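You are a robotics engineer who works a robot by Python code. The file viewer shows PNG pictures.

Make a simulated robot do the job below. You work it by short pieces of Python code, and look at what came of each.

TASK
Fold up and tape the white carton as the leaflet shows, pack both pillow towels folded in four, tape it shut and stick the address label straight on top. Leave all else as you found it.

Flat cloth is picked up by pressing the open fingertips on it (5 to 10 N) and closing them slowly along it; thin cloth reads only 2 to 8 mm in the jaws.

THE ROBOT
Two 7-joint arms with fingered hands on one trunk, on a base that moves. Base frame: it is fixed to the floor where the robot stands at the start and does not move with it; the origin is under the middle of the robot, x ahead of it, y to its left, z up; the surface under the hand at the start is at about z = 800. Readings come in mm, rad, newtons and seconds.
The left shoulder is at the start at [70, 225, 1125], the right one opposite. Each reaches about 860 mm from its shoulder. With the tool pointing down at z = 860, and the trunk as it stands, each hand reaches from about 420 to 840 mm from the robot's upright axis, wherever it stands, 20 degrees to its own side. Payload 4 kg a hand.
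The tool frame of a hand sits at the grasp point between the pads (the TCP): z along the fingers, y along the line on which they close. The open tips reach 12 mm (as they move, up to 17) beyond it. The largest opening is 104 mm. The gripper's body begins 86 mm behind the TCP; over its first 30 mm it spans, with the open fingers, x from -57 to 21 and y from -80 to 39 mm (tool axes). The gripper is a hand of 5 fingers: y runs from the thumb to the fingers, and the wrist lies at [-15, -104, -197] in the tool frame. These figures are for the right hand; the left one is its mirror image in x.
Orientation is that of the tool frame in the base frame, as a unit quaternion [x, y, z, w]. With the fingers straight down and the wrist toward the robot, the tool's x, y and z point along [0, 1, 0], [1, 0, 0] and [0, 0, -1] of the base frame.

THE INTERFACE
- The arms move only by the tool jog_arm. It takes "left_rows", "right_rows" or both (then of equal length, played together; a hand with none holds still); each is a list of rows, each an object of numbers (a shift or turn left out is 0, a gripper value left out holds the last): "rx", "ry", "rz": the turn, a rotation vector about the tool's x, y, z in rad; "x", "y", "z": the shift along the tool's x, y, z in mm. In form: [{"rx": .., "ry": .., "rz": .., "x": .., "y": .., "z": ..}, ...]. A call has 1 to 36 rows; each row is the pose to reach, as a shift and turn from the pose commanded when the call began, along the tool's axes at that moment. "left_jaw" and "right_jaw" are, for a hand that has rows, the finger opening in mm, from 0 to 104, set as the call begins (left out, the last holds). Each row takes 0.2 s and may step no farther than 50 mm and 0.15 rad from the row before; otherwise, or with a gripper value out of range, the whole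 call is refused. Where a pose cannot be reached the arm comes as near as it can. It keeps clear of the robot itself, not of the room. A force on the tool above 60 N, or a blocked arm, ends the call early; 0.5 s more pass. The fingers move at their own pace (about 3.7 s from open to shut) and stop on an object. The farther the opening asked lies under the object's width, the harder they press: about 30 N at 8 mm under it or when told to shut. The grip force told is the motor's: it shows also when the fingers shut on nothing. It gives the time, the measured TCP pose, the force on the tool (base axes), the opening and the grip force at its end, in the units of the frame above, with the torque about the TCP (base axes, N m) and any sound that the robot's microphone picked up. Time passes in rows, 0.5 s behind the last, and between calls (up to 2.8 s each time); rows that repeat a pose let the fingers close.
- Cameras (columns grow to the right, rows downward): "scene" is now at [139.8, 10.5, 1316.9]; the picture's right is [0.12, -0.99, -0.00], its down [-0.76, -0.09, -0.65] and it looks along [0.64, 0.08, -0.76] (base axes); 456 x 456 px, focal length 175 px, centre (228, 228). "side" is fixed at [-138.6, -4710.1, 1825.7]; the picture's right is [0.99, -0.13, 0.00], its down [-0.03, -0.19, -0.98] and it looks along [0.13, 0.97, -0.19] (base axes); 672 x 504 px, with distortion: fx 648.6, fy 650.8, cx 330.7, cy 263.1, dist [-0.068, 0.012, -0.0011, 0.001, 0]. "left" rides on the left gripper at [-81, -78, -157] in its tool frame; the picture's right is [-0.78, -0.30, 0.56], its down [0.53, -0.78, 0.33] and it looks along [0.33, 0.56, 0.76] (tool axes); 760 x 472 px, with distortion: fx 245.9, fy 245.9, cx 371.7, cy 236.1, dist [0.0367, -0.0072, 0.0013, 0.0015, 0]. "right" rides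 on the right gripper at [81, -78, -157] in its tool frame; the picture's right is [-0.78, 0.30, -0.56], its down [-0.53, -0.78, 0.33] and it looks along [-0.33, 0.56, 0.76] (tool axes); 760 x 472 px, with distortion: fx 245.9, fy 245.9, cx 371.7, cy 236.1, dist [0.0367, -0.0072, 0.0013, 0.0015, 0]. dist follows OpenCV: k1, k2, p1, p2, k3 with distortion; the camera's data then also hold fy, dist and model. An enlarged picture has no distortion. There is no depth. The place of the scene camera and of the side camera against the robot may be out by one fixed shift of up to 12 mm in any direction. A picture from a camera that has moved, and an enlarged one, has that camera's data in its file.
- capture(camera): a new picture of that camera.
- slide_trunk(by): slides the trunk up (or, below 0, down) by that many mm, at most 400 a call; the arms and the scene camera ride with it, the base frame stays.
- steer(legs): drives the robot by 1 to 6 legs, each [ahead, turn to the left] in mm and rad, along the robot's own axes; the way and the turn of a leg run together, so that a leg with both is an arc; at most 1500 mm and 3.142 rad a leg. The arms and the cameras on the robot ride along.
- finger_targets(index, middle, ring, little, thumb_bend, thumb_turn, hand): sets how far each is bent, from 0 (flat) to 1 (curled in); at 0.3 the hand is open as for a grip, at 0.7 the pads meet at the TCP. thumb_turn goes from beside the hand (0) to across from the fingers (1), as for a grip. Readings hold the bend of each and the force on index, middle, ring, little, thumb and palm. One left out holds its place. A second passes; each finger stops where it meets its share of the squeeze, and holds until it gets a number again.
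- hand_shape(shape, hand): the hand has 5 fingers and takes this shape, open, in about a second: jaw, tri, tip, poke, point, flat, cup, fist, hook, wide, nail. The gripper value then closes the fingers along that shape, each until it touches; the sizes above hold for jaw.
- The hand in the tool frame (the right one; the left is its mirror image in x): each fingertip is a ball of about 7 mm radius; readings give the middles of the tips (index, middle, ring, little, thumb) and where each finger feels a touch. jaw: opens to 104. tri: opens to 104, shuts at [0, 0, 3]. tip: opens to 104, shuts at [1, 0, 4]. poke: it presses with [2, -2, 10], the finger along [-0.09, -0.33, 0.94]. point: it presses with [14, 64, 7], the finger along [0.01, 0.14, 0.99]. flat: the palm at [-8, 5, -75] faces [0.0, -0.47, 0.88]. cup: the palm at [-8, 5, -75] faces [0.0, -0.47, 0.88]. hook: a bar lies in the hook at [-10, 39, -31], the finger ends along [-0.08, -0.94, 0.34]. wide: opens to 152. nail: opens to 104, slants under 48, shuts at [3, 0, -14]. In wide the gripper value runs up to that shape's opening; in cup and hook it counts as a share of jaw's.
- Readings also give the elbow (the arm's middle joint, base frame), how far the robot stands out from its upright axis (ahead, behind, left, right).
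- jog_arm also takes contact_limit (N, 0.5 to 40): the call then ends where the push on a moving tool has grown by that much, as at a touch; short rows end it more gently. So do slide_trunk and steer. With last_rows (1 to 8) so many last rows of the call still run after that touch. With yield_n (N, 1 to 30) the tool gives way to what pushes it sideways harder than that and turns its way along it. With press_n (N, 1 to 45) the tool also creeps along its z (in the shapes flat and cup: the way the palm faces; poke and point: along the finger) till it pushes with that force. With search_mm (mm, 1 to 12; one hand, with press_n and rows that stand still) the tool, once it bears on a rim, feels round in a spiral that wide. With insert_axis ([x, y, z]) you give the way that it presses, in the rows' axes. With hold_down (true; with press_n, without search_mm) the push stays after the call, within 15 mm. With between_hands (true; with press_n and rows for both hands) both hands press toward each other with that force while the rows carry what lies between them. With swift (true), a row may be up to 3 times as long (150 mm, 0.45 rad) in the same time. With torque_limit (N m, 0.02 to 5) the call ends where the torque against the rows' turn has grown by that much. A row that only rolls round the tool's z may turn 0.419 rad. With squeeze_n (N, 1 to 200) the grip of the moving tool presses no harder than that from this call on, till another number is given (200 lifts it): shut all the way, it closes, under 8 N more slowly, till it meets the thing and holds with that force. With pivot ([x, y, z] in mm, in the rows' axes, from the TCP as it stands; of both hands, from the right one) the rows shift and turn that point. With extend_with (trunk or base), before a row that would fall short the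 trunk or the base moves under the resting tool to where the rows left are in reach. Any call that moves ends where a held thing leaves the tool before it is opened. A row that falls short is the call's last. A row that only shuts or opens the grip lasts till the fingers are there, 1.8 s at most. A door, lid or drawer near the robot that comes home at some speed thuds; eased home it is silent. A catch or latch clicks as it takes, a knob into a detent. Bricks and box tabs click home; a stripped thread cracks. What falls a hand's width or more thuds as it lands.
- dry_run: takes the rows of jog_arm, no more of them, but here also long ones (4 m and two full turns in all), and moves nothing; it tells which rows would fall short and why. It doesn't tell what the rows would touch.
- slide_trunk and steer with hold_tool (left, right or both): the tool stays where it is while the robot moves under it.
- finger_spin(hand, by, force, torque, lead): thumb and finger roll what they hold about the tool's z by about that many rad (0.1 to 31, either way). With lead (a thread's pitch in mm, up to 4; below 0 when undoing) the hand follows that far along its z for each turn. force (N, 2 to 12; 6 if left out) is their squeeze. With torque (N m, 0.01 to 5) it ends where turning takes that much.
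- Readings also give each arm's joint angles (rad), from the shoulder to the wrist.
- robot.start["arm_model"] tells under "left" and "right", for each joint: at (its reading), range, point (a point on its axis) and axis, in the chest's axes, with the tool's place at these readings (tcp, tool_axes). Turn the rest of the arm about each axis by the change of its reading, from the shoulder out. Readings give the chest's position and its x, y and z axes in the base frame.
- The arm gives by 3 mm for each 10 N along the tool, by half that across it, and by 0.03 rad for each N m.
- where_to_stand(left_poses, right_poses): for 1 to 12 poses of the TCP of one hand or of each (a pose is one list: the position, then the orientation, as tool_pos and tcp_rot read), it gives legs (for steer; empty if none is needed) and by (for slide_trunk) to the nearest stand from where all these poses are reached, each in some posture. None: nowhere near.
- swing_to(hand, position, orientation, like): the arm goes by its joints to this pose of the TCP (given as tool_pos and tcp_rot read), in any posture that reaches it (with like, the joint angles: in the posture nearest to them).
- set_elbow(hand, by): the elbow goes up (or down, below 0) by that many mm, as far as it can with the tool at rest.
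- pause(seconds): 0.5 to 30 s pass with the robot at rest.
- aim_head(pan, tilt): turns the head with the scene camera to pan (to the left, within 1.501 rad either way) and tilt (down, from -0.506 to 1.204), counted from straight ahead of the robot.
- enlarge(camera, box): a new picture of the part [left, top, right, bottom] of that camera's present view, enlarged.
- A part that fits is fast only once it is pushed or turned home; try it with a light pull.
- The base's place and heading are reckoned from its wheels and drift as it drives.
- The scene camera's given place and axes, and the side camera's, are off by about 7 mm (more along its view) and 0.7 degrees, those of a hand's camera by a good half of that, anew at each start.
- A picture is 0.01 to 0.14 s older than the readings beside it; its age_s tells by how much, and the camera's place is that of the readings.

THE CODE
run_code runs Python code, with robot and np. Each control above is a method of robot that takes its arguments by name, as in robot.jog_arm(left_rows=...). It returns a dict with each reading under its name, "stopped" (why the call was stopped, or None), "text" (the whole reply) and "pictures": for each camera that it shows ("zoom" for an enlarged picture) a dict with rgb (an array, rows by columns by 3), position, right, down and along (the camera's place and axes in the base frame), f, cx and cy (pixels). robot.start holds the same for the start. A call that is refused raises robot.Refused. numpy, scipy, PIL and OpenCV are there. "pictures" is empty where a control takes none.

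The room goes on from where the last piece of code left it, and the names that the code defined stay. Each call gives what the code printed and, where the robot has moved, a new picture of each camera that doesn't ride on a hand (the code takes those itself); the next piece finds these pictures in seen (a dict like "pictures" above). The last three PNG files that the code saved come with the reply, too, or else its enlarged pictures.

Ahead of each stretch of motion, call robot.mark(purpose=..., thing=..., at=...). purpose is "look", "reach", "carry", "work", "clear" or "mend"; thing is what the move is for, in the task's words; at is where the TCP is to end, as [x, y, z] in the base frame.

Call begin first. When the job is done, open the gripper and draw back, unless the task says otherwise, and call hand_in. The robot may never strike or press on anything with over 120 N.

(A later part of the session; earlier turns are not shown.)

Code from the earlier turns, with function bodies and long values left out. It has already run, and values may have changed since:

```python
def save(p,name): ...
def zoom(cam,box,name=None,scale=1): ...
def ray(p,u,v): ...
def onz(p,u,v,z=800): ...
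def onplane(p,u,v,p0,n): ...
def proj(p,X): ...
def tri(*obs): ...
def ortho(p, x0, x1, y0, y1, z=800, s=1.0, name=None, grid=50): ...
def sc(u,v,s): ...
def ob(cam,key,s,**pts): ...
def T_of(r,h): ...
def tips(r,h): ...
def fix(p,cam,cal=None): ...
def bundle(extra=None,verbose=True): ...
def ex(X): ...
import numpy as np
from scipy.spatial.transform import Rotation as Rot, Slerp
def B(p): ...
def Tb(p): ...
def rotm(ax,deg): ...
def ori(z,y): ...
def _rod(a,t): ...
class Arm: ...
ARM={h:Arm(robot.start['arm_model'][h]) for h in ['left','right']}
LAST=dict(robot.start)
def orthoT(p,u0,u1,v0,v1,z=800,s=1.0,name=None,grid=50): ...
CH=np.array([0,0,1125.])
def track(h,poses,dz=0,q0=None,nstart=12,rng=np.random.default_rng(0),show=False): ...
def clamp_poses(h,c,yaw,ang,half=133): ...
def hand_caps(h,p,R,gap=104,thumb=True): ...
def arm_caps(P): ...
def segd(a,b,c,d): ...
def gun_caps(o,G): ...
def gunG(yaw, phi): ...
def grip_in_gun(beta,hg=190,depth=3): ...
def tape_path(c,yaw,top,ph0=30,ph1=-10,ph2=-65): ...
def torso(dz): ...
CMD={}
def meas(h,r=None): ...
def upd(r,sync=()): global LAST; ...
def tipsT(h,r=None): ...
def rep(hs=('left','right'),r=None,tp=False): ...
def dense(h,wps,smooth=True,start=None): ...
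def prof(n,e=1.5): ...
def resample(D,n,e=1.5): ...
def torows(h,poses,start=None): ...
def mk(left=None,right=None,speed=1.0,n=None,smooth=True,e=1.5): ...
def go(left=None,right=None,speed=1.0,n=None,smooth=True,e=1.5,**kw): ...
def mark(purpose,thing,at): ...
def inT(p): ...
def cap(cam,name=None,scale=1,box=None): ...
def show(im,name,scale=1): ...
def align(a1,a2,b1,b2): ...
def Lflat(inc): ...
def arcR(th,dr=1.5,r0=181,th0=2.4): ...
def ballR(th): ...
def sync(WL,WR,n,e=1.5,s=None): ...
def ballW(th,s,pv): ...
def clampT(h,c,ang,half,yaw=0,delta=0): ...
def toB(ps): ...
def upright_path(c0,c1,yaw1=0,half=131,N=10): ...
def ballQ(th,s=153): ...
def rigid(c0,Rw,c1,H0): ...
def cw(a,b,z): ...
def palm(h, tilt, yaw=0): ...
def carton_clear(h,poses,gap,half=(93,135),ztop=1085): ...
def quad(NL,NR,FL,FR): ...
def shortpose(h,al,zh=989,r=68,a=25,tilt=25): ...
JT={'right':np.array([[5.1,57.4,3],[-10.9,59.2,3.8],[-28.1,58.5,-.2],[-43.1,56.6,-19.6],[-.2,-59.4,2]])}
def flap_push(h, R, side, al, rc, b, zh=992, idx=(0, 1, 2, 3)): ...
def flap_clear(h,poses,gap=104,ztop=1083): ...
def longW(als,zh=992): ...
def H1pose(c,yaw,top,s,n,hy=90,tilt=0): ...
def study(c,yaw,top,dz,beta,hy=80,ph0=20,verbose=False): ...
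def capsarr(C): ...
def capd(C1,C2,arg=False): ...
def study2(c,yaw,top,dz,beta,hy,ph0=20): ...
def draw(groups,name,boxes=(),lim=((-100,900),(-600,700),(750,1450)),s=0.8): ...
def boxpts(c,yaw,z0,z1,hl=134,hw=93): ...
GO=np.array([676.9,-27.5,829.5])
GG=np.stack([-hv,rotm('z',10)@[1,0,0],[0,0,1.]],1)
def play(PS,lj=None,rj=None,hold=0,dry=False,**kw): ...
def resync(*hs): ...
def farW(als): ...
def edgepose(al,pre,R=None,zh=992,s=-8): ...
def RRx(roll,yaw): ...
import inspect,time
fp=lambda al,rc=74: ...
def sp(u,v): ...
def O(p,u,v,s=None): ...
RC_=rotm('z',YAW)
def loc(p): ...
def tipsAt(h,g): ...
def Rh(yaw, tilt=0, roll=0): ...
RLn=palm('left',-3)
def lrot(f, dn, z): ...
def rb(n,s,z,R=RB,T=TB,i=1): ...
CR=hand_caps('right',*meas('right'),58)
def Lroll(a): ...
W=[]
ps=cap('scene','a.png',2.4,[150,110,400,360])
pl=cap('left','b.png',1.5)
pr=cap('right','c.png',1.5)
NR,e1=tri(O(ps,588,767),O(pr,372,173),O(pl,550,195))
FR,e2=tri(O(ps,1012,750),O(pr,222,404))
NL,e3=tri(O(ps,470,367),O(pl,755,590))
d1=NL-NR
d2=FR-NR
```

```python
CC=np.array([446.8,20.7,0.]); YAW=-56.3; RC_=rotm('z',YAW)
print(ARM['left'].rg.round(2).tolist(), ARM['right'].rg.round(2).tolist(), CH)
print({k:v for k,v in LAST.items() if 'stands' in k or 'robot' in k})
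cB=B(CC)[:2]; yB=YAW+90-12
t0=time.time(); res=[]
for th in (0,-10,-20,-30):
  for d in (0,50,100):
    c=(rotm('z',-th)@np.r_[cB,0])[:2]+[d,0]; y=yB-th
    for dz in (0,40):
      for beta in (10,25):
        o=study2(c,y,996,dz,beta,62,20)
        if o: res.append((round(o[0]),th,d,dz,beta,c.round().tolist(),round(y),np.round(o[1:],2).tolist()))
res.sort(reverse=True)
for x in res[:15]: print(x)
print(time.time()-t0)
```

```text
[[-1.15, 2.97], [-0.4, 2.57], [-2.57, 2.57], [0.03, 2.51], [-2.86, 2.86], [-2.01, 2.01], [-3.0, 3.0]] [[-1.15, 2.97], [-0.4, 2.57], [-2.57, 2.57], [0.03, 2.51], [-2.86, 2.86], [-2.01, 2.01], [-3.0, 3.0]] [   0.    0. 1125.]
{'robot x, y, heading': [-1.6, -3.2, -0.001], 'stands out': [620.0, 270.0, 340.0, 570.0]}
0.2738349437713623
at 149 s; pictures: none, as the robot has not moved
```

```python
def study3(c,yaw,top,dz,beta,ph0=20,ph1=-10,ph2=-65,hg=190,show=False,q0s=([1.5,0.2,-1.4,2.0,1.0,-1.4,-0.4],)):
    gp,gR=grip_in_gun(beta,hg); TP=tape_path(c,yaw,top,ph0,ph1,ph2)
    ps=[(o+G@gp,G@gR) for o,G in TP]
    rs=[np.linalg.norm(p+R@[15,-104,-197]-[70,225,1125+dz]) for p,R in ps]
    Q,E,PP,m=track('left',ps,dz,q0=np.array(q0s[0]),show=show)
    dt=min(capd(hand_caps('left',*x,22)+arm_caps(P)[1:]+gun_caps(*g)[:1],torso(dz)) for x,P,g in zip(ps,PP,TP))
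    return E.max(),m,dt,min(rs),max(rs),Q,PP,ps,TP
for c,y in (((441,-73),22),((430,121),47),((465,-20),47),((500,121),47),((491,-73),22)):
    o=study3(c,y,996,30,15,show=True); print(c,y,np.round(o[:5],2).tolist())
```

```text
[1.51, 0.24, -1.28, 2.47, 1.11, -0.79, -1.01] 0.0 elb [ 394.  286. 1140.] wr [ 223.   37. 1211.]
[1.58, 0.36, -1.15, 2.36, 1.51, -0.65, -1.17] 0.0 elb [ 385.  325. 1166.] wr [ 266.   54. 1260.]
[1.46, 0.45, -1.06, 2.26, 1.83, -0.63, -1.44] 0.0 elb [ 374.  353. 1132.] wr [ 320.   76. 1263.]
[1.22, 0.47, -0.83, 1.99, 2.14, -0.87, -1.79] 0.0 elb [ 357.  360. 1063.] wr [ 425.  119. 1246.]
[1.16, 0.39, -0.68, 1.7, 2.19, -1.15, -1.96] 0.0 elb [ 361.  340. 1047.] wr [ 508.  152. 1246.]
[1.26, 0.22, -0.52, 0.95, 2.27, -1.53, -2.14] 0.0 elb [ 384.  286. 1073.] wr [ 654.  211. 1208.]
[1.15, -0.01, 0.13, 0.65, 1.84, -1.72, -1.92] 52.6 elb [ 379.  224. 1039.] wr [ 685.  243. 1088.]
[0.87, -0.34, 0.79, 1.59, 1.31, -1.79, -1.74] 296.1 elb [321. 129. 963.] wr [ 528.  333. 1073.]
[1.26, -0.08, 0.33, 0.54, 1.48, -1.91, -2.23] 0.0 elb [ 389.  205. 1071.] wr [ 696.  228. 1113.]
(441, -73) 22 [296.08, 0.04, -7.52, 248.59, 698.28]
[1.69, 0.54, -1.17, 2.48, 1.44, -0.93, -0.92] 85.3 elb [ 360.  378. 1198.] wr [ 248.   96. 1264.]
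[1.68, 0.76, -1.02, 2.48, 1.66, -0.79, -1.0] 52.0 elb [ 319.  439. 1193.] wr [ 258.  152. 1295.]
[1.48, 0.97, -0.9, 2.48, 1.84, -0.65, -1.2] 27.1 elb [ 271.  488. 1150.] wr [ 281.  205. 1278.]
[1.03, 1.17, -0.59, 2.34, 2.29, -0.66, -1.73] 0.0 elb [ 198.  524. 1098.] wr [ 334.  288. 1246.]
[0.85, 1.09, -0.35, 2.07, 2.38, -0.96, -1.93] 0.1 elb [ 202.  515. 1065.] wr [ 396.  354. 1246.]
[0.87, 0.86, -0.21, 1.48, 2.42, -1.36, -1.99] 0.1 elb [ 249.  473. 1029.] wr [ 503.  469. 1208.]
[0.87, 0.67, -0.05, 1.03, 2.41, -1.54, -1.89] 0.1 elb [ 282.  429. 1004.] wr [ 558.  528. 1104.]
[0.87, 0.54, 0.09, 0.68, 2.33, -1.69, -1.92] 0.0 elb [297. 397. 988.] wr [572. 543. 987.]
[0.76, 0.59, 0.12, 1.25, 2.18, -1.62, -1.95] 0.0 elb [273. 410. 971.] wr [ 534.  502. 1113.]
(430, 121) 47 [85.31, 0.03, 15.82, 160.73, 616.78]
[1.57, 0.09, -1.35, 2.34, 0.73, -1.08, -0.58] 0.0 elb [ 400.  236. 1159.] wr [ 221.  -13. 1211.]
[1.6, 0.23, -1.18, 2.32, 0.93, -0.94, -0.6] 0.0 elb [ 395.  283. 1173.] wr [ 252.   21. 1260.]
[1.52, 0.4, -1.1, 2.31, 1.06, -0.78, -0.66] 0.0 elb [ 380.  339. 1148.] wr [ 292.   64. 1263.]
[1.42, 0.72, -1.07, 2.21, 1.6, -0.49, -1.15] 0.0 elb [ 328.  430. 1126.] wr [ 369.  147. 1246.]
[1.29, 0.82, -0.92, 2.03, 2.07, -0.64, -1.69] 0.0 elb [ 301.  455. 1102.] wr [ 431.  213. 1246.]
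[1.04, 0.72, -0.55, 1.57, 2.34, -1.02, -1.98] 0.1 elb [ 299.  435. 1042.] wr [ 538.  328. 1208.]
[0.89, 0.53, -0.28, 1.2, 2.4, -1.22, -1.94] 0.1 elb [305. 388. 989.] wr [ 593.  387. 1104.]
[0.79, 0.37, -0.07, 0.93, 2.34, -1.38, -1.95] 0.1 elb [303. 344. 953.] wr [607. 402. 987.]
[0.8, 0.43, -0.11, 1.38, 2.08, -1.33, -1.95] 0.0 elb [299. 359. 958.] wr [ 569.  361. 1113.]
(465, -20) 47 [0.1, 0.17, 42.08, 287.02, 589.26]
[1.5, 0.67, -1.19, 2.48, 1.26, -0.83, -1.07] 29.6 elb [ 339.  417. 1144.] wr [ 282.  122. 1225.]
[1.52, 0.81, -1.04, 2.47, 1.45, -0.72, -1.07] 0.0 elb [ 309.  453. 1152.] wr [ 287.  162. 1260.]
[1.41, 0.94, -0.94, 2.37, 1.8, -0.62, -1.34] 0.0 elb [ 276.  483. 1133.] wr [ 327.  205. 1263.]
[1.1, 1.01, -0.67, 2.11, 2.26, -0.77, -1.83] 0.0 elb [ 243.  498. 1085.] wr [ 404.  288. 1246.]
[1.0, 0.92, -0.48, 1.82, 2.3, -1.07, -1.98] 0.1 elb [ 254.  483. 1059.] wr [ 466.  354. 1246.]
[1.1, 0.72, -0.34, 1.13, 2.34, -1.48, -2.09] 0.1 elb [ 303.  438. 1057.] wr [ 573.  469. 1208.]
[1.3, 0.54, -0.22, 0.34, 2.28, -1.76, -2.13] 0.1 elb [ 350.  391. 1096.] wr [ 628.  528. 1104.]
[0.98, 0.29, 0.69, 0.36, 1.63, -1.78, -1.81] 174.9 elb [338. 332. 994.] wr [599. 472. 903.]
[1.08, 0.34, 0.42, 0.82, 1.66, -1.9, -2.07] 0.0 elb [ 351.  344. 1027.] wr [ 604.  502. 1113.]
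(500, 121) 47 [174.9, 0.03, 82.25, 216.62, 674.96]
[1.51, 0.34, -1.3, 2.36, 1.32, -0.68, -1.29] 0.0 elb [ 387.  318. 1142.] wr [ 273.   37. 1211.]
[1.56, 0.41, -1.17, 2.23, 1.74, -0.63, -1.48] 0.0 elb [ 379.  341. 1159.] wr [ 316.   54. 1260.]
[1.41, 0.44, -1.02, 2.11, 1.98, -0.72, -1.67] 0.0 elb [ 373.  350. 1117.] wr [ 370.   76. 1263.]
[1.21, 0.4, -0.8, 1.8, 2.18, -0.99, -1.91] 0.0 elb [ 364.  341. 1060.] wr [ 475.  119. 1246.]
[1.21, 0.31, -0.66, 1.47, 2.19, -1.27, -2.07] 0.0 elb [ 373.  315. 1058.] wr [ 558.  152. 1246.]
[1.5, 0.07, -0.51, 0.37, 2.22, -1.73, -2.38] 0.1 elb [ 400.  237. 1149.] wr [ 704.  211. 1208.]
[1.16, -0.09, 0.38, 0.64, 1.6, -1.75, -1.86] 108.2 elb [ 379.  202. 1041.] wr [ 685.  241. 1081.]
[1.22, -0.26, 0.9, 0.06, 1.18, -1.91, -1.95] 342.3 elb [ 377.  155. 1055.] wr [659.  76. 951.]
[1.44, 0.0, 0.12, 0.06, 1.63, -1.78, -2.46] 49.9 elb [ 400.  228. 1132.] wr [ 708.  229. 1092.]
(491, -73) 22 [342.29, 0.03, 42.12, 282.04, 746.89]
at 149 s; pictures: none, as the robot has not moved
```

```python
def box_clear(C,c,yaw,z1,hl=134,hw=93,z0=800):
    Rz=rotm('z',yaw); m=1e9
    for a,b,r in C:
        for t in np.linspace(0,1,7):
            x=a+(b-a)*t; l=Rz.T@(x-[c[0],c[1],0])
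            d=np.array([abs(l[0])-hl,abs(l[1])-hw,x[2]-z1]); m=min(m,np.linalg.norm(np.maximum(d,0))+min(d.max(),0)-r)
    return m
def pick_pose(beta,hg=190):
    gp,gR=grip_in_gun(beta,hg); return GO+GG@gp,GG@gR
PK={}
for beta in (10,20,30,40):
    for dz in (0,30,60):
        p,R=pick_pose(beta); Q,E,PP,m=track('left',toB([(p,R)]),dz,q0=np.array([1.5,.5,-1.3,1.2,1.8,-1.3,1.0]))
        PK[beta,dz]=(hand_caps('left',p,R,55),arm_caps([Tb(x) for x in PP[0]]))
        if dz==30: print(beta,Q[0].round(2).tolist(),E.round(1),Tb(PP[0][3]).round(),Tb(PP[0][5]).round())
res=[]
for x in (410,430,450,470):
  for y in (-80,-60,-40,-20,0):
    for yw in (40,47,54,61):
      for beta in (10,20,30):
        pc=min(box_clear(PK[beta,30][0],Tb([x,y,0]),yw+12,998),box_clear(PK[beta,30][1],Tb([x,y,0]),yw+12,998))
        if pc<0: continue
        for dz in (0,30,60):
            E,m,dt,r0,r1,*_=study3((x,y),yw,996,dz,beta,20)
            if E<2: res.append((round(min(pc+10,dt,m*250,(640-r1)*1.5)),x,y,yw,beta,dz,round(pc),round(dt),round(m,2),round(r1)))
res.sort(reverse=True)
for x in res[:20]: print(x)
```

```text
10 [1.35, 0.28, -1.63, 1.14, 0.93, -0.87, 1.14] [0.] [ 315.  369. 1083.] [ 563.  195. 1018.]
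20 [1.29, 0.35, -1.56, 1.17, 0.99, -0.74, 1.11] [0.] [ 300.  389. 1067.] [ 558.  226. 1007.]
30 [1.22, 0.4, -1.48, 1.17, 1.09, -0.61, 1.04] [0.] [ 285.  403. 1048.] [552. 255. 990.]
40 [1.13, 0.43, -1.39, 1.14, 1.27, -0.49, 0.88] [0.] [ 271.  410. 1028.] [548. 281. 969.]
(41, 450, -80, 47, 30, 0, 31, 41, np.float64(0.23), 593)
(38, 450, -80, 47, 30, 60, 31, 38, np.float64(0.23), 608)
(38, 450, -80, 47, 30, 30, 31, 38, np.float64(0.23), 600)
(35, 450, -80, 54, 30, 60, 25, 41, np.float64(0.17), 563)
(35, 450, -80, 54, 30, 30, 25, 39, np.float64(0.17), 554)
(35, 450, -80, 54, 30, 0, 25, 41, np.float64(0.17), 547)
(28, 470, -80, 47, 30, 30, 18, 58, np.float64(0.26), 619)
(28, 470, -80, 47, 30, 0, 18, 60, np.float64(0.26), 612)
(28, 430, -40, 61, 20, 0, 18, 29, np.float64(0.22), 468)
(27, 450, -60, 47, 30, 60, 17, 38, np.float64(0.28), 613)
(27, 450, -60, 47, 30, 30, 17, 38, np.float64(0.28), 605)
(27, 450, -60, 47, 30, 0, 17, 41, np.float64(0.28), 598)
(26, 450, -80, 61, 30, 60, 16, 47, np.float64(0.11), 516)
(26, 450, -80, 61, 30, 30, 16, 45, np.float64(0.11), 506)
(26, 450, -80, 61, 30, 0, 16, 47, np.float64(0.11), 498)
(26, 430, -80, 47, 20, 0, 21, 26, np.float64(0.24), 546)
(25, 430, 0, 61, 30, 60, 15, 26, np.float64(0.17), 530)
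(25, 430, 0, 61, 30, 0, 15, 26, np.float64(0.27), 513)
(24, 470, -80, 54, 30, 60, 14, 61, np.float64(0.2), 581)
(24, 470, -80, 54, 30, 30, 14, 59, np.float64(0.2), 572)
at 149 s; pictures: none, as the robot has not moved
```

```python
def tape_path2(c,yaw,top,ph0=10,ph1=12,ph2=-65,phc=-38):
    out=[]
    for s,z,ph in [(-146,-50,ph0),(-146,0,ph0+4),(-130,12,ph1+4),(-40,12,ph1),(30,12,ph1),(90,12,ph1-10),(132,12,ph1-30),(146,0,ph2+20),(146,-62,ph2),(146,-62,phc)]:
        G,m=gunG(yaw,ph); out.append((np.array([c[0],c[1],top+z])+m*s,G))
    return out
def holdpose(c,yaw,top,s,n,hy,tilt,g,i=1):
    m=rotm('z',yaw)@[1,0,0]; nn=rotm('z',yaw-90)@[1,0,0]; R=Rh(yaw+hy,tilt)
    return np.array([c[0],c[1],top+7])+m*s+nn*n-R@tipsAt('right',g)[i],R
def study4(c,yaw,top,dz,beta,hy=70,ph0=10,ph1=12,ph2=-65,hg=185,show=False):
    gp,gR=grip_in_gun(beta,hg); TP=tape_path2(c,yaw,top,ph0,ph1,ph2)
    ps=[(o+G@gp,G@gR) for o,G in TP]
    rs=max(np.linalg.norm(p+R@[15,-104,-197]-[70,225,1125+dz]) for p,R in ps)
    if rs>635: return None
    Q,E,PP,m=track('left',ps,dz,q0=np.array([1.5,0.2,-1.4,2.0,1.0,-1.0,-0.8]),show=show)
    if E.max()>2: return None
    hp=[holdpose(c,yaw,top,45,-25,hy,0,40),holdpose(c,yaw,top,20,62,hy+5,22,32)]
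    Q2,E2,P2,m2=track('right',hp,dz,q0=np.array(LAST['right_joint angles']),show=show)
    if E2.max()>2: return None
    cl=min(capd(gun_caps(*TP[i])+hand_caps('left',*ps[i],22)+arm_caps(PP[i]),hand_caps('right',*hp[0],40)+arm_caps(P2[0])) for i in range(4))
    cl2=min(capd(gun_caps(*TP[i])[:1]+gun_caps(*TP[i])[2:]+hand_caps('left',*ps[i],22)+arm_caps(PP[i]),hand_caps('right',*hp[1],32)+arm_caps(P2[1])) for i in range(3,10))
    dt=min(capd(hand_caps('left',*x,22)+arm_caps(P)[1:]+gun_caps(*g)[:1],torso(dz)) for x,P,g in zip(ps,PP,TP))
    bc=min(box_clear(hand_caps('left',*x,22)[:4]+arm_caps(P),c,yaw,top) for x,P in zip(ps,PP))
    return cl,cl2,dt,bc,m,m2,rs
res=[]
for x in (430,445,460,475):
  for y in (-120,-100,-80,-60):
    for yw in (44,50,56):
      for beta in (20,30):
        pc=min(box_clear(PK[beta,0][0],Tb([x,y,0]),yw+12,998),box_clear(PK[beta,0][1],Tb([x,y,0]),yw+12,998))
        if pc<5: continue
        o=study4((x,y),yw,996,0,beta)
        if o: res.append((round(min(pc+15,o[2],o[4]*200,(640-o[6])*1.2)),x,y,yw,beta,round(pc),np.round(o,2).tolist()))
res.sort(reverse=True)
for x in res[:16]: print(x)
```

```text
(52, 460, -100, 50, 30, 38, [-14.62, 23.57, 68.3, 146.55, 0.26, 0.31, 580.45])
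(49, 445, -100, 50, 30, 47, [-16.24, 23.57, 55.96, 146.55, 0.25, 0.36, 566.19])
(47, 445, -80, 50, 30, 32, [-9.27, 23.57, 46.78, 146.55, 0.3, 0.39, 570.71])
(46, 445, -120, 44, 20, 41, [-10.33, 23.57, 46.49, 119.65, 0.28, 0.42, 575.49])
(45, 475, -120, 50, 30, 43, [-20.24, 23.57, 85.9, 146.55, 0.22, 0.23, 591.09])
(45, 460, -120, 44, 20, 30, [-6.88, 23.57, 59.12, 119.65, 0.3, 0.38, 589.9])
(44, 445, -120, 50, 20, 37, [-22.38, 23.57, 56.23, 119.65, 0.22, 0.32, 535.29])
(44, 445, -120, 44, 30, 64, [-10.92, 23.57, 55.65, 146.55, 0.25, 0.42, 603.1])
(43, 475, -100, 50, 30, 28, [-14.41, 23.57, 80.82, 146.55, 0.28, 0.27, 594.75])
(43, 460, -120, 50, 20, 28, [-19.97, 23.57, 68.08, 119.65, 0.24, 0.28, 549.53])
(43, 430, -120, 44, 30, 74, [-14.71, 23.57, 43.49, 146.55, 0.23, 0.45, 588.61])
(42, 460, -100, 56, 30, 33, [-27.42, 23.57, 70.08, 146.55, 0.21, 0.21, 539.08])
(42, 460, -120, 50, 30, 52, [-20.82, 23.57, 71.0, 146.55, 0.21, 0.28, 576.7])
(41, 445, -100, 44, 30, 50, [-3.35, 23.57, 45.91, 146.55, 0.3, 0.46, 606.04])
(41, 430, -100, 50, 30, 56, [-19.09, 23.57, 41.25, 146.55, 0.23, 0.39, 551.97])
(40, 475, -100, 56, 30, 25, [-28.41, 23.57, 84.98, 146.55, 0.22, 0.15, 553.16])
at 149 s; pictures: none, as the robot has not moved
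```

```python
def study5(c,yaw,hy,sH,beta=30,ph0=10,ph1=12,nH=-25,g=40,roll=0,top=996,dz=0,drawit=None):
    gp,gR=grip_in_gun(beta,185); TP=tape_path2(c,yaw,top,ph0,ph1)
    ps=[(o+G@gp,G@gR) for o,G in TP]
    Q,E,PP,m=track('left',ps,dz,q0=np.array([1.5,0.2,-1.4,2.0,1.0,-1.0,-0.8]))
    hp=holdpose(c,yaw,top,sH,nH,hy,0,g)
    Q2,E2,P2,m2=track('right',[hp],dz,q0=np.array(LAST['right_joint angles']))
    CRr=hand_caps('right',*hp,g)+arm_caps(P2[0])
    out=[]
    for i in range(4):
        d,a=capd(gun_caps(*TP[i])+hand_caps('left',*ps[i],22)+arm_caps(PP[i]),CRr,True); out.append((round(d),int(a[0]),int(a[1])))
    if drawit is not None:
        i=drawit; draw([(gun_caps(*TP[i]),(200,120,0)),(hand_caps('left',*ps[i],22)+arm_caps(PP[i]),(0,0,255)),(CRr,(0,160,0)),(torso(dz),(100,100,100))],'a.png',[boxpts(c,yaw,800,top)])
    return out,Q2[0].round(2).tolist(),round(E2.max(),1)
for hy in (50,60,70,80,90):
    for sH in (45,80):
        print(hy,sH,study5((455,-100),48,hy,sH))
study5((455,-100),48,80,60,drawit=3)
```

```text
50 45 ([(18, 28, 23), (8, 24, 23), (19, 24, 23), (-39, 0, 2)], [1.96, 0.74, -1.83, 1.8, -0.83, 1.04, 2.31], np.float64(0.0))
50 80 ([(-3, 28, 23), (-13, 24, 23), (-2, 24, 23), (-9, 30, 2)], [1.94, 0.63, -1.83, 1.69, -0.81, 1.03, 2.29], np.float64(0.0))
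60 45 ([(7, 28, 23), (0, 24, 23), (11, 24, 23), (-19, 0, 2)], [1.9, 0.69, -1.78, 1.71, -0.78, 1.16, 2.12], np.float64(0.0))
60 80 ([(-15, 28, 23), (-21, 24, 23), (-10, 24, 23), (2, 30, 2)], [1.89, 0.59, -1.78, 1.59, -0.76, 1.17, 2.1], np.float64(0.0))
70 45 ([(-6, 28, 23), (-11, 24, 23), (1, 20, 23), (6, 0, 2)], [1.87, 0.64, -1.75, 1.61, -0.74, 1.29, 1.94], np.float64(0.0))
70 80 ([(-28, 28, 23), (-31, 20, 23), (-20, 20, 23), (24, 30, 2)], [1.85, 0.53, -1.75, 1.48, -0.73, 1.3, 1.92], np.float64(0.0))
80 45 ([(-19, 28, 23), (-23, 20, 23), (-12, 20, 23), (32, 0, 2)], [1.84, 0.57, -1.73, 1.52, -0.71, 1.42, 1.78], np.float64(0.0))
80 80 ([(-42, 28, 23), (-43, 20, 23), (-32, 20, 23), (32, 22, 24)], [1.83, 0.46, -1.73, 1.38, -0.7, 1.43, 1.76], np.float64(0.0))
90 45 ([(-34, 28, 23), (-36, 20, 23), (-24, 20, 23), (35, 22, 24)], [1.83, 0.5, -1.72, 1.42, -0.7, 1.54, 1.63], np.float64(0.0))
90 80 ([(-57, 28, 23), (-55, 19, 23), (-44, 16, 23), (26, 22, 24)], [1.81, 0.39, -1.72, 1.27, -0.69, 1.56, 1.6], np.float64(0.0))
at 149 s; pictures: a.png
```

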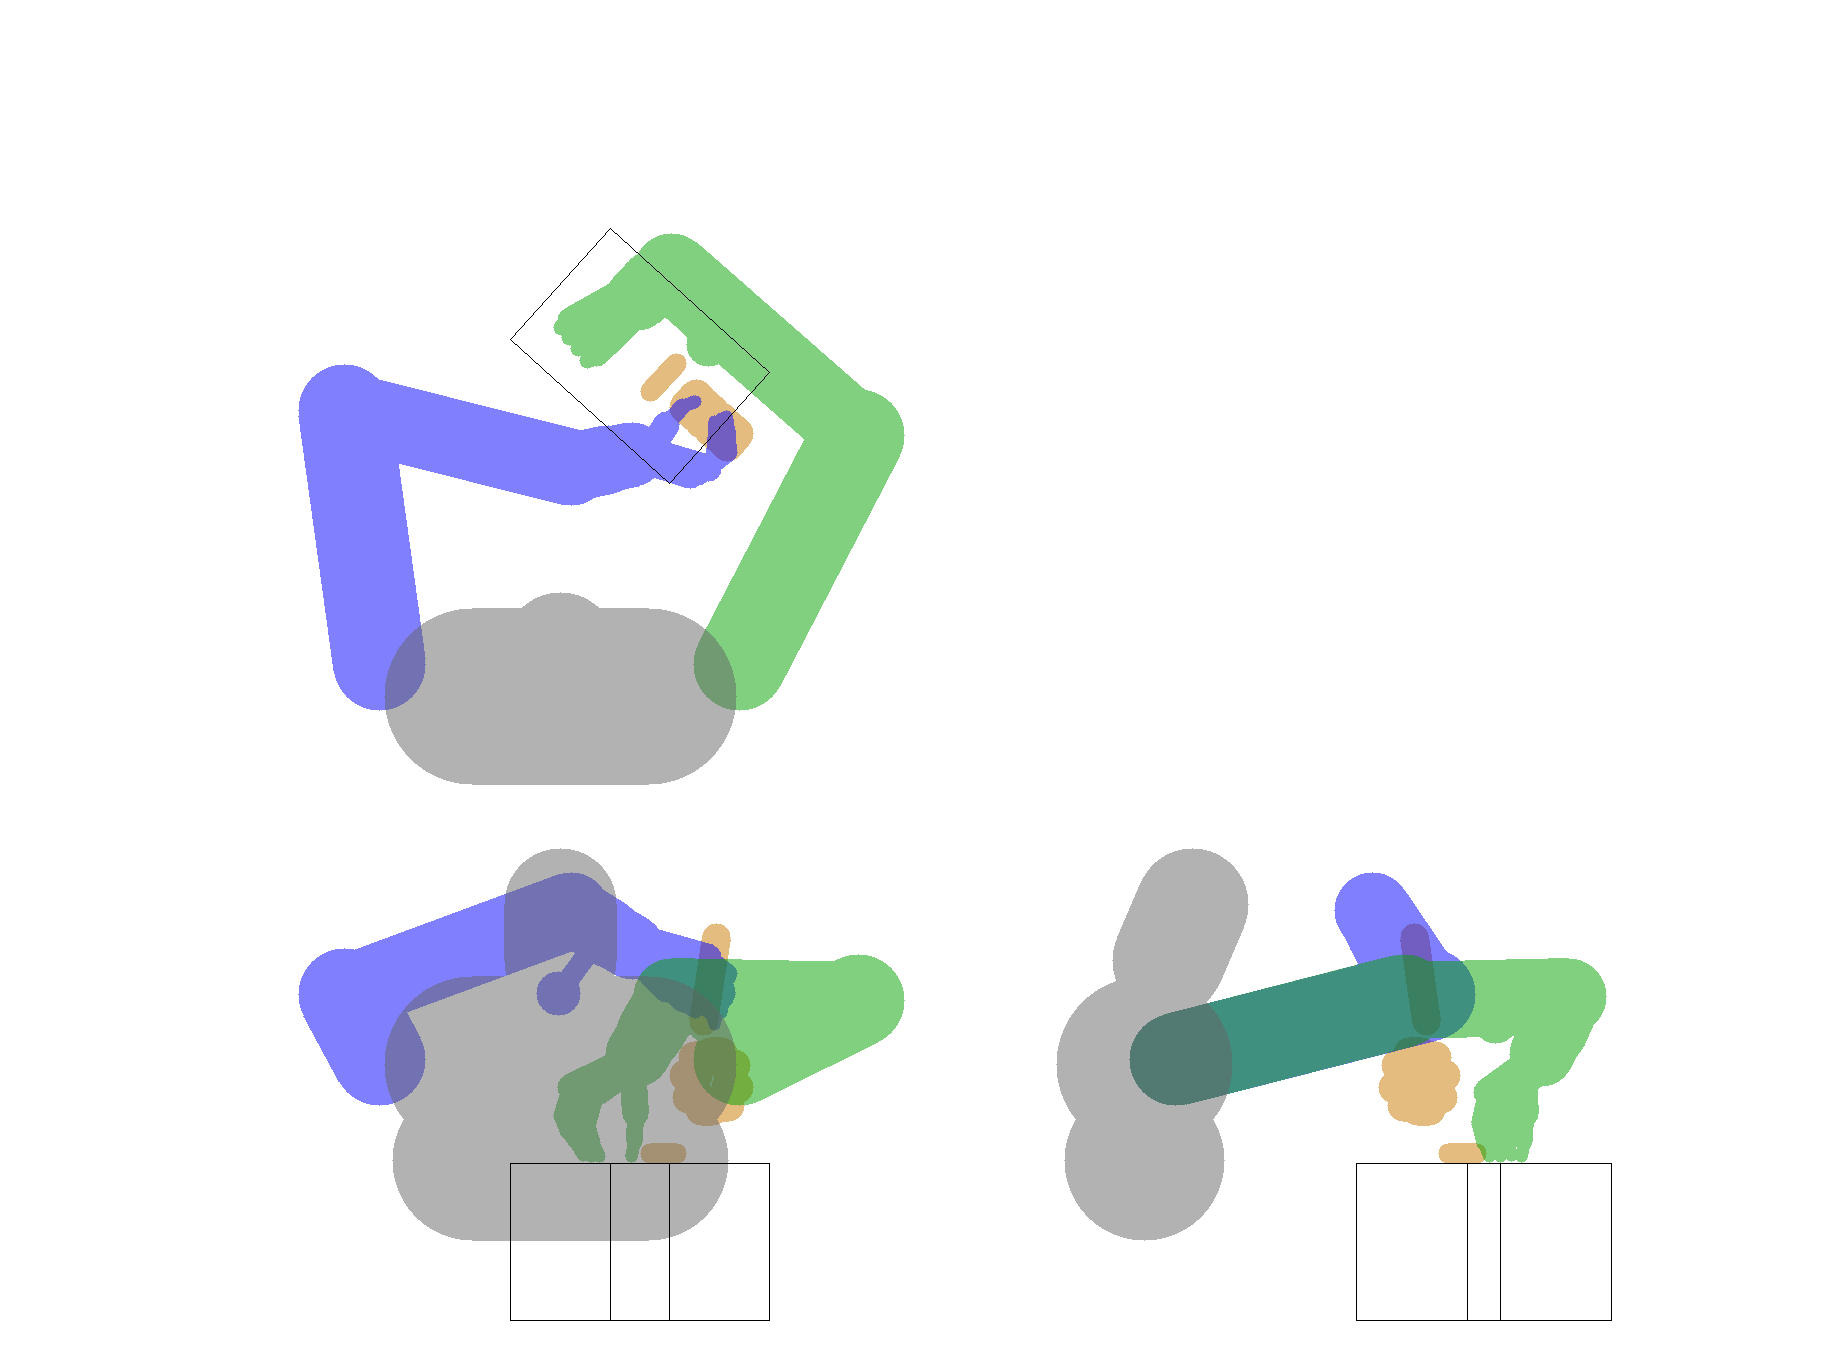

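```python
def hold2(c,yaw,top,s,hy,g,roll,nT=None):
    m=rotm('z',yaw)@[1,0,0]; nn=rotm('z',yaw-90)@[1,0,0]; T=tipsAt('right',g)
    R=Rh(yaw+hy,0,roll); W=T[:3]@R.T; i=int(W[:,2].argmin())
    # level thumb with the lowest finger
    tl=np.degrees(np.arctan2((R@T[4])[2]-W[i,2],14+g)); R=Rh(yaw+hy,tl,roll)
    return np.array([c[0],c[1],top+7])+m*s+nn*(-24)-R@T[i],R
def pickclear(c,yw,beta):
    p,R=pick_pose(beta,185); return box_clear(hand_caps('left',p,R,55)+[(p+R@[15,-104,-197],np.array([290,400,1050.]),48)],Tb([c[0],c[1],0]),yw+12,998)
def score(v,verbose=False):
    x,y,yw,beta,hy,sH,g,roll,ph0=v; c=(x,y)
    pc=pickclear(c,yw,beta)
    gp,gR=grip_in_gun(beta,185); TP=tape_path2(c,yw,996,ph0,12); TP[3]=(TP[3][0]-(rotm('z',yw)@[1,0,0])*15,TP[3][1])
    ps=[(o+G@gp,G@gR) for o,G in TP]
    rs=max(np.linalg.norm(p+R@[15,-104,-197]-[70,225,1125]) for p,R in ps)
    if rs>635: return -100-(rs-635)
    Q,E,PP,m=track('left',ps,0,q0=np.array([1.5,0.2,-1.4,2.0,1.0,-1.0,-0.8]))
    hp=hold2(c,yw,996,sH,hy,g,roll)
    Q2,E2,P2,m2=track('right',[hp],0,q0=np.array(LAST['right_joint angles']))
    CRr=hand_caps('right',*hp,g)+arm_caps(P2[0])
    cl=[capd(gun_caps(*TP[i])+hand_caps('left',*ps[i],22)+arm_caps(PP[i]),CRr) for i in range(4)]
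    dt=min(capd(hand_caps('left',*x_,22)+arm_caps(P)[1:]+gun_caps(*g_)[:1],torso(0)) for x_,P,g_ in zip(ps[:3],PP,TP))
    if verbose: print('pc',round(pc),'cl',np.round(cl),'dt',round(dt),'m',round(m,2),round(m2,2),'reach',round(rs),'E',E.max().round(1),Q2[0].round(2).tolist())
    return min(pc+15,min(cl),dt,m*200,m2*200,(640-rs)*1.2)-E.max()-E2.max()
from scipy.optimize import differential_evolution as DE
t0=time.time()
o=DE(lambda v:-score(v),[(420,490),(-140,-30),(35,58),(15,32),(50,95),(0,70),(30,70),(-20,20),(0,20)],maxiter=14,popsize=7,seed=1,polish=False)
print(o.x.round(1),-o.fun,time.time()-t0); score(o.x,True)
```

```text
[459.2 -80.   44.9  27.2  83.    1.6  66.8 -11.1   8. ] 31.597395086441104 25.704483032226562
pc 17 cl [42. 36. 40. 33.] dt 48 m 0.39 0.73 reach 610 E 0.0 [1.82, 0.73, -1.69, 1.67, -0.76, 1.27, 1.7]
at 149 s; pictures: none, as the robot has not moved
```

```python
pR,RR_=CMD['right']; pL,RL_=CMD['left']
tm=pL+RL_@JT['left'][1]
RL2=RL_@Rot.from_euler('x',-6.5,degrees=True).as_matrix()
pL2=tm+[0,0,3.0]-RL2@JT['left'][1]
print([loc(pL2+RL2@t).round(1) for t in JT['left']])
d=lambda n,s,z:RC_@np.array([n,s,z*1.])
WR=[(pR+d(5,-5,14),RR_),(pR+d(5,-50,18),RR_),(pR+d(3,-92,12),RR_),(pR+d(-1,-98,-1),RR_)]
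WL=[(pL2,RL2)]*4
PS=sync(WL,WR,8,s=[0,1,1.8,2.6,3.6])
c1=np.array([459.8,10.8,0]); dth=23.3
H0={'left':(pL2,RL2),'right':WR[-1]}
RG=[rigid(CC,rotm('z',dth*f),CC+(c1-CC)*f,H0) for f in (.25,.5,.75,1)]
PS2={h:PS[h]+[g[h] for g in RG] for h in PS}
for h in PS2:
    Q,E,PP,m=track(h,toB(PS2[h]),q0=np.array(LAST[h+'_joint angles'])); print(h,Q[-1].round(2).tolist(),E.max().round(1),round(m,2))
mark('mend','white carton: turn it back to face the tape run',RG[-1]['right'][0])
r=play(PS); rep(tp=True)
ps=cap('scene','a.png',2.4,[150,110,400,360])
```

```text
[array([ -47.4,  -12.9, 1003.6]), array([ -31.4,  -14.6, 1002.9]), array([ -14.2,  -13.6, 1006.9]), array([   0.8,  -10.4, 1026.1]), array([-42.7, 103.8, 997.5])]
left [1.54, 0.31, -1.31, 1.42, 2.17, -1.56, -1.18] 0.0 0.18
right [1.51, 1.05, -1.47, 1.64, -0.57, 1.54, 1.65] 0.0 0.4
t 151.7 stopped: None chest z 1126.6 {}
  left tcp [ 461.4   80.7 1005.9] err [ 1.1 -0.2  2.8] aerr 0.016 F [-1.2  1.2  5.4] M [0.41, -0.58, 0.06] gap 95.2 grip 0.1 ff [0.0, 0.0, 0.0, 0.0, 5.3, 0.1]
    q [1.59, 0.16, -1.36, 1.17, 2.22, -1.84, -1.58] elb [ 336.  336. 1136.]
    tips [[411.0, 53.5, 1005.7], [418.6, 38.6, 1005.3], [428.4, 23.9, 1009.0], [438.5, 14.5, 1029.2], [511.1, 114.9, 1000.7]]
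  right tcp [395.4 -93.7 990.4] err [-0.1 -1.3  3.2] aerr 0.008 F [ 4.4 -1.5  7. ] M [0.36, 0.38, 0.11] gap 60.3 grip 0.0 ff [0.5, 5.8, 0.0, 0.0, 1.0, 0.1]
    q [1.77, 1.35, -1.77, 2.12, -0.6, 1.0, 1.92] elb [ 270. -497. 1141.]
    tips [[378.9, -62.7, 999.7], [394.9, -55.6, 1001.6], [410.4, -52.7, 1003.5], [425.6, -50.8, 1016.6], [407.2, -125.9, 973.4]]
  >> left joints allow a turn about the tool's z of: [1.222, -4.887]
  >> right joints allow a turn about the tool's z of: [0.698, -3.665]
  >> stops so far: 1, the hardest at 68 N
at 152 s; pictures: scene, side, a.png
```

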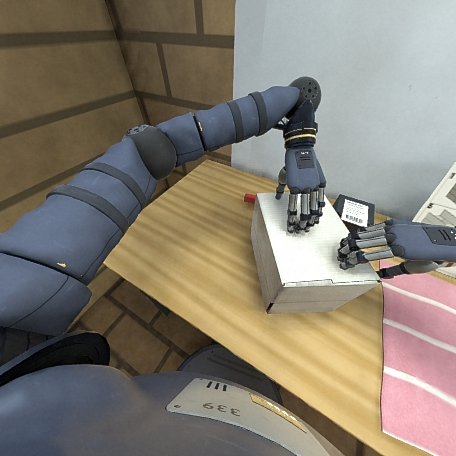

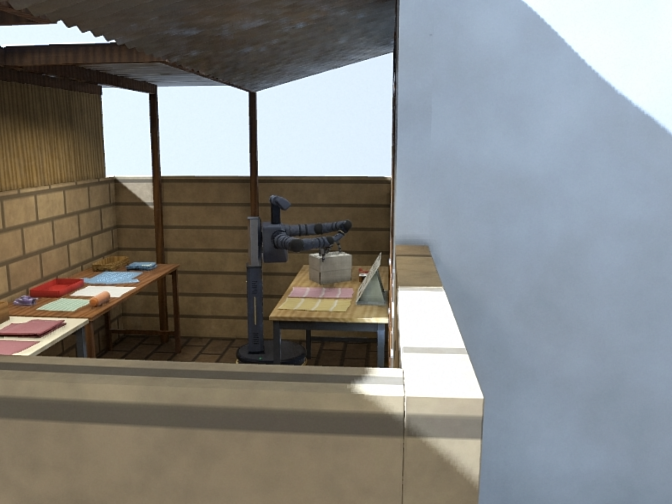

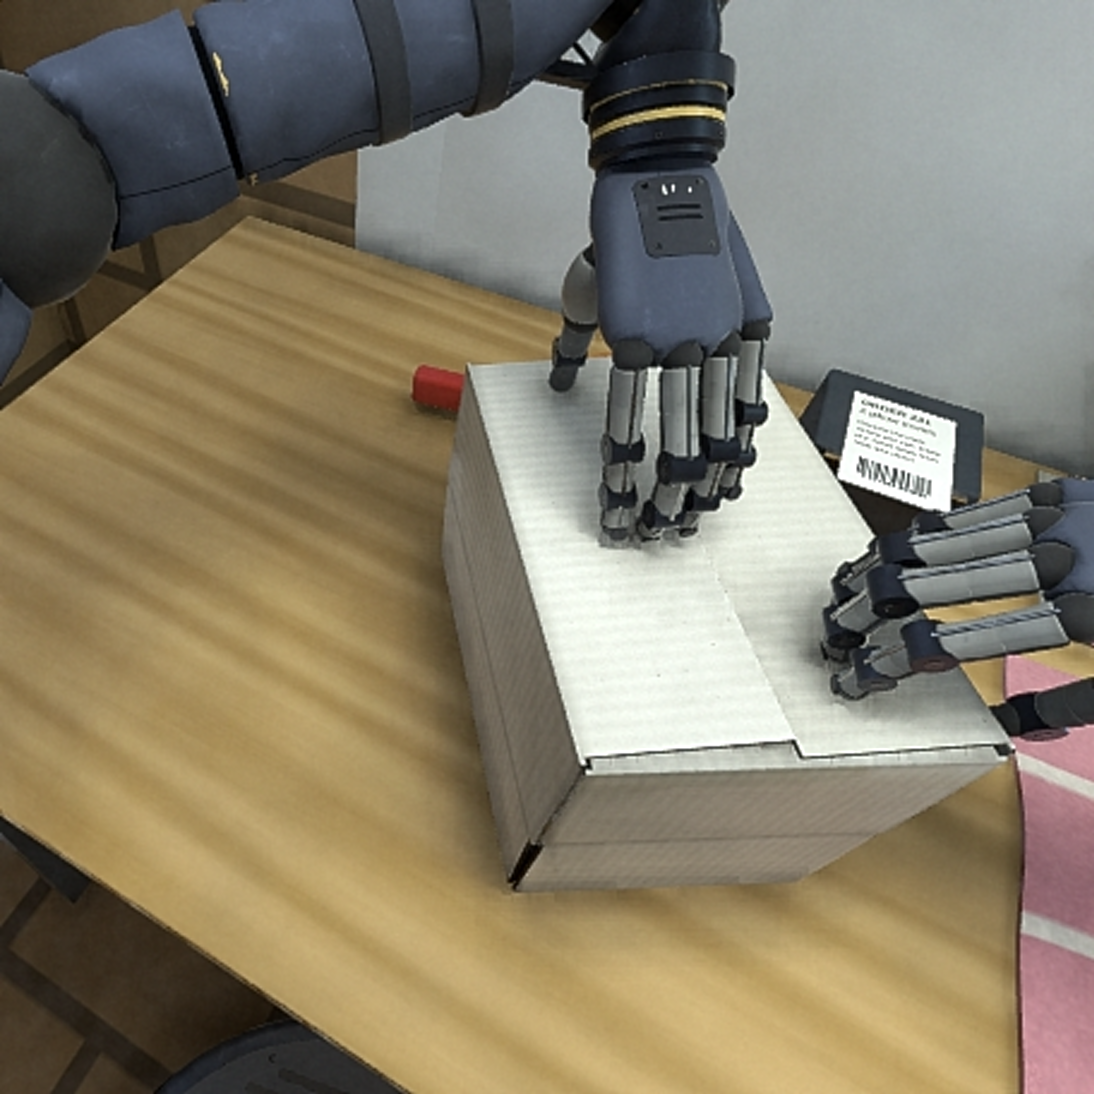

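```python
H0={'left':(CMD['left'][0]+d(-1,-3,-2),CMD['left'][1]),'right':(CMD['right'][0]+d(2,1,-1.5),CMD['right'][1])}
RG=[rigid(CC,rotm('z',(dth+1)*f),CC+(c1-CC)*f,H0) for f in (0.03,.25,.5,.75,1)]
PS=sync([g['left'] for g in RG],[g['right'] for g in RG],9,s=[0,.4,1.4,2.4,3.4,4.4])
r=play(PS); rep(tp=True)
ps=cap('scene','a.png',2.4,[150,110,400,360])
pl=cap('left','b.png',1.5)
pr=cap('right','c.png',1.5)
```

```text
t 156.3 stopped: None chest z 1125.7 {}
  left tcp [ 445.2   69.4 1005.9] err [0.3 0.2 4.8] aerr 0.015 F [-0.2  0.3  6.6] M [0.3, -0.42, -0.03] gap 106.2 grip 0.1 ff [0.0, 1.0, 0.1, 0.0, 6.1, 0.0]
    q [1.56, 0.32, -1.33, 1.44, 2.18, -1.52, -1.17] elb [ 316.  385. 1126.]
    tips [[410.1, 24.1, 1005.9], [423.0, 13.5, 1005.7], [438.0, 4.1, 1009.4], [450.9, -0.3, 1029.7], [475.4, 120.4, 1001.6]]
  right tcp [ 458.8 -114.4  991.2] err [-3.  -0.7  5.5] aerr 0.014 F [-1.3 -0.4  9.8] M [0.57, 0.63, -0.02] gap 58.2 grip 0.0 ff [0.0, 10.0, 0.0, 0.1, 0.1, 0.0]
    q [1.72, 1.03, -1.76, 1.61, -0.45, 1.51, 1.53] elb [ 352. -434. 1150.]
    tips [[431.0, -93.1, 1001.0], [443.5, -81.5, 1001.8], [455.5, -71.0, 1004.7], [468.6, -63.0, 1017.7], [481.5, -138.3, 975.2]]
  >> left joints allow a turn about the tool's z of: [1.92, -4.363]
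  >> right joints allow a turn about the tool's z of: [1.222, -4.712]
  >> stops so far: 1, the hardest at 68 N
at 157 s; pictures: scene, side, a.png, b.png, c.png
```

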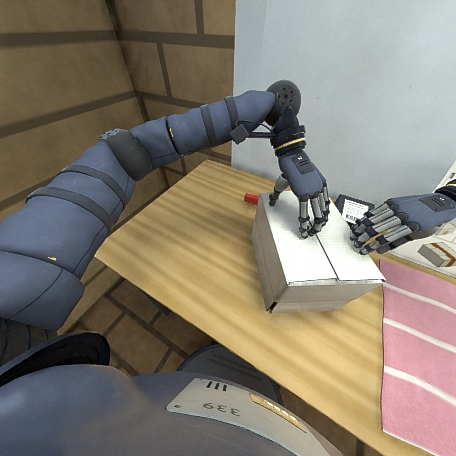

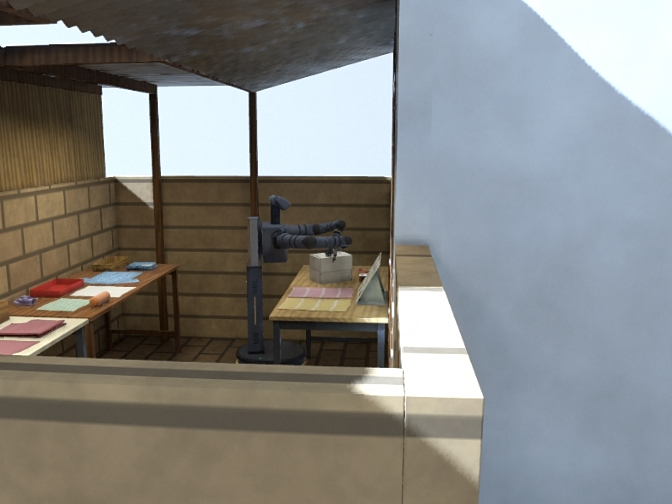

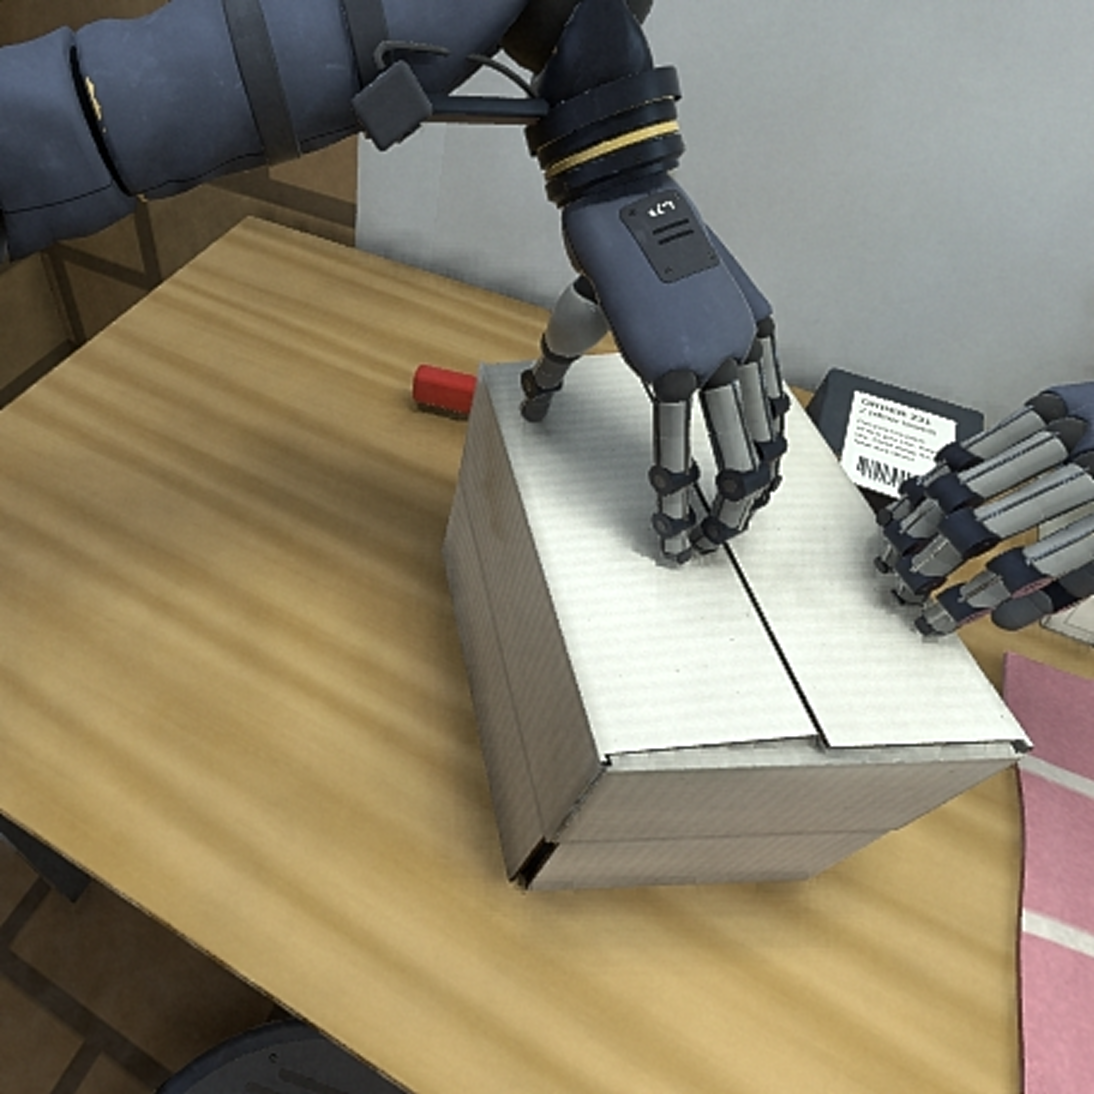

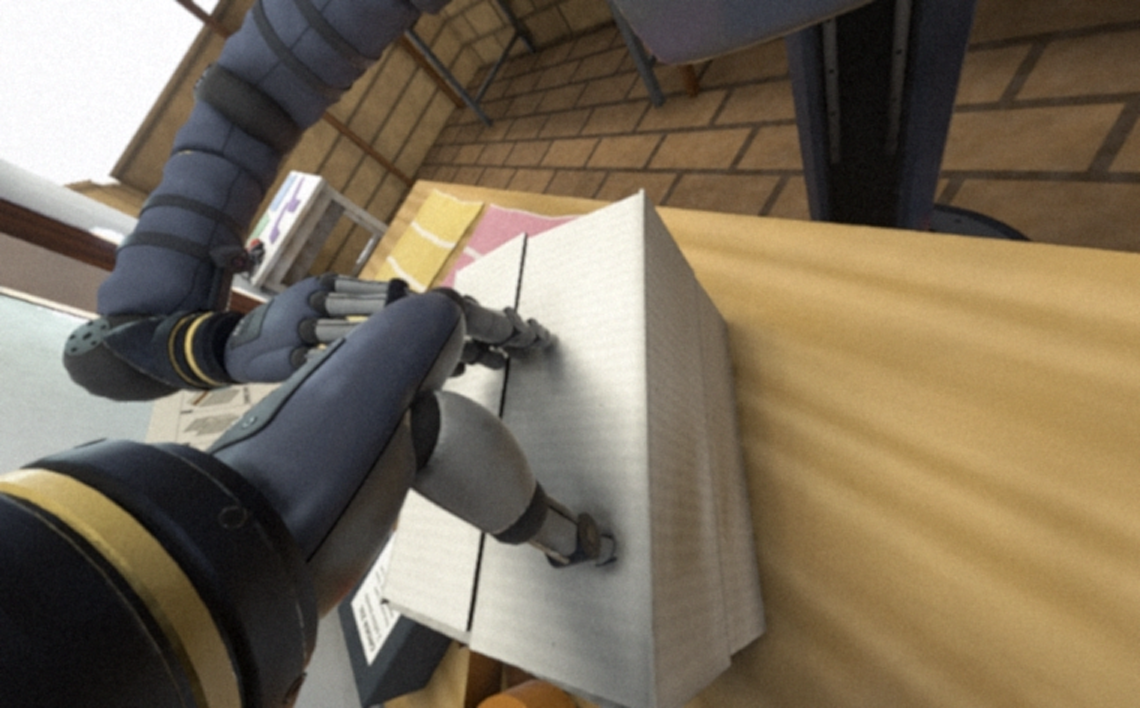

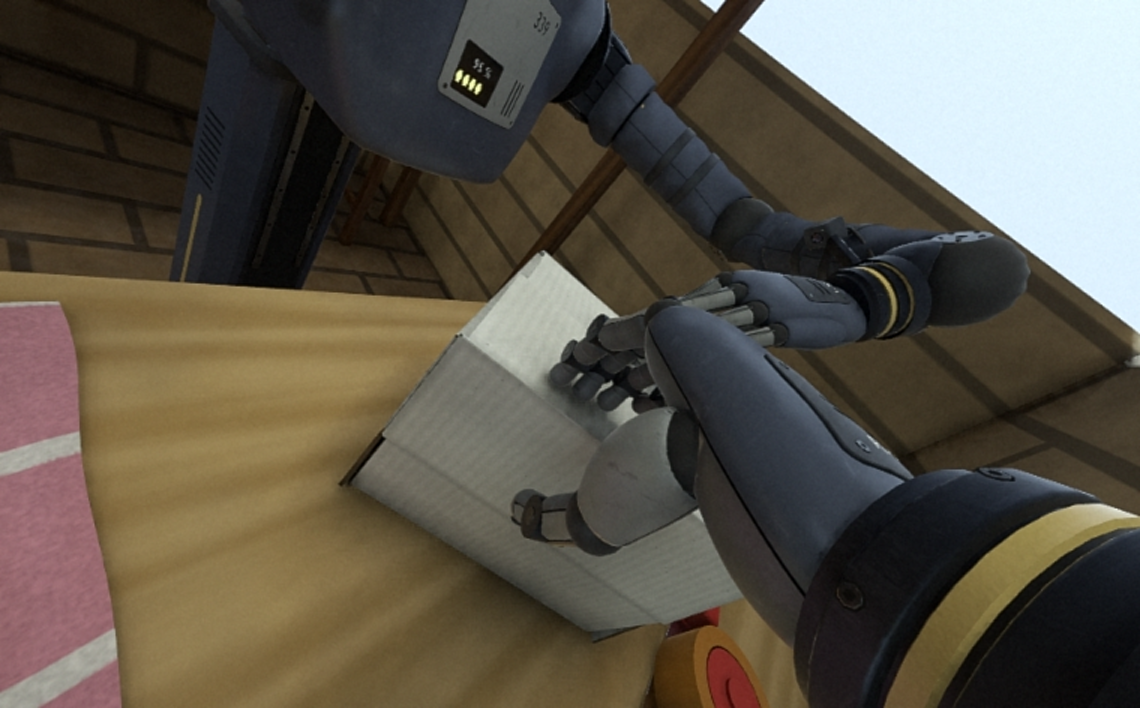

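```python
NR,e1=tri(O(ps,605,762),O(pr,543,252),O(pl,641,191)); FR,e2=tri(O(ps,1030,746),O(pr,459,335)); NL=onz(*O(ps,481,364),994.5); FL=onz(*O(pl,385,599),994.5)
print(NR,e1,FR,e2,NL,FL); print(quad(NL,NR,FL,FR))
print([loc(t).round() for t in tipsT('left')]);print([loc(t).round() for t in tipsT('right')])
```

```text
[294.7  19.8 994.6] [1.9, 2.7, 1.3] [ 390.3 -135.3  992.4] [3.5, 3.5] [508.6 165.4 994.5] [596.6  15.2 994.5]
(array([447.5,  16.3, 994. ]), np.float64(257.01113624944503), np.float64(-54.828376421172045), np.float64(178.10173932657912), np.float64(-58.97816199965134))
[array([ -23.,  -29., 1006.]), array([  -7.,  -24., 1006.]), array([   9.,  -17., 1009.]), array([  20.,   -8., 1030.]), array([ -67.,   79., 1002.])]
[array([  86.,  -76., 1001.]), array([  83.,  -59., 1002.]), array([  81.,  -44., 1005.]), array([  82.,  -28., 1018.]), array([151., -59., 975.])]
at 157 s; pictures: none, as the robot has not moved
```

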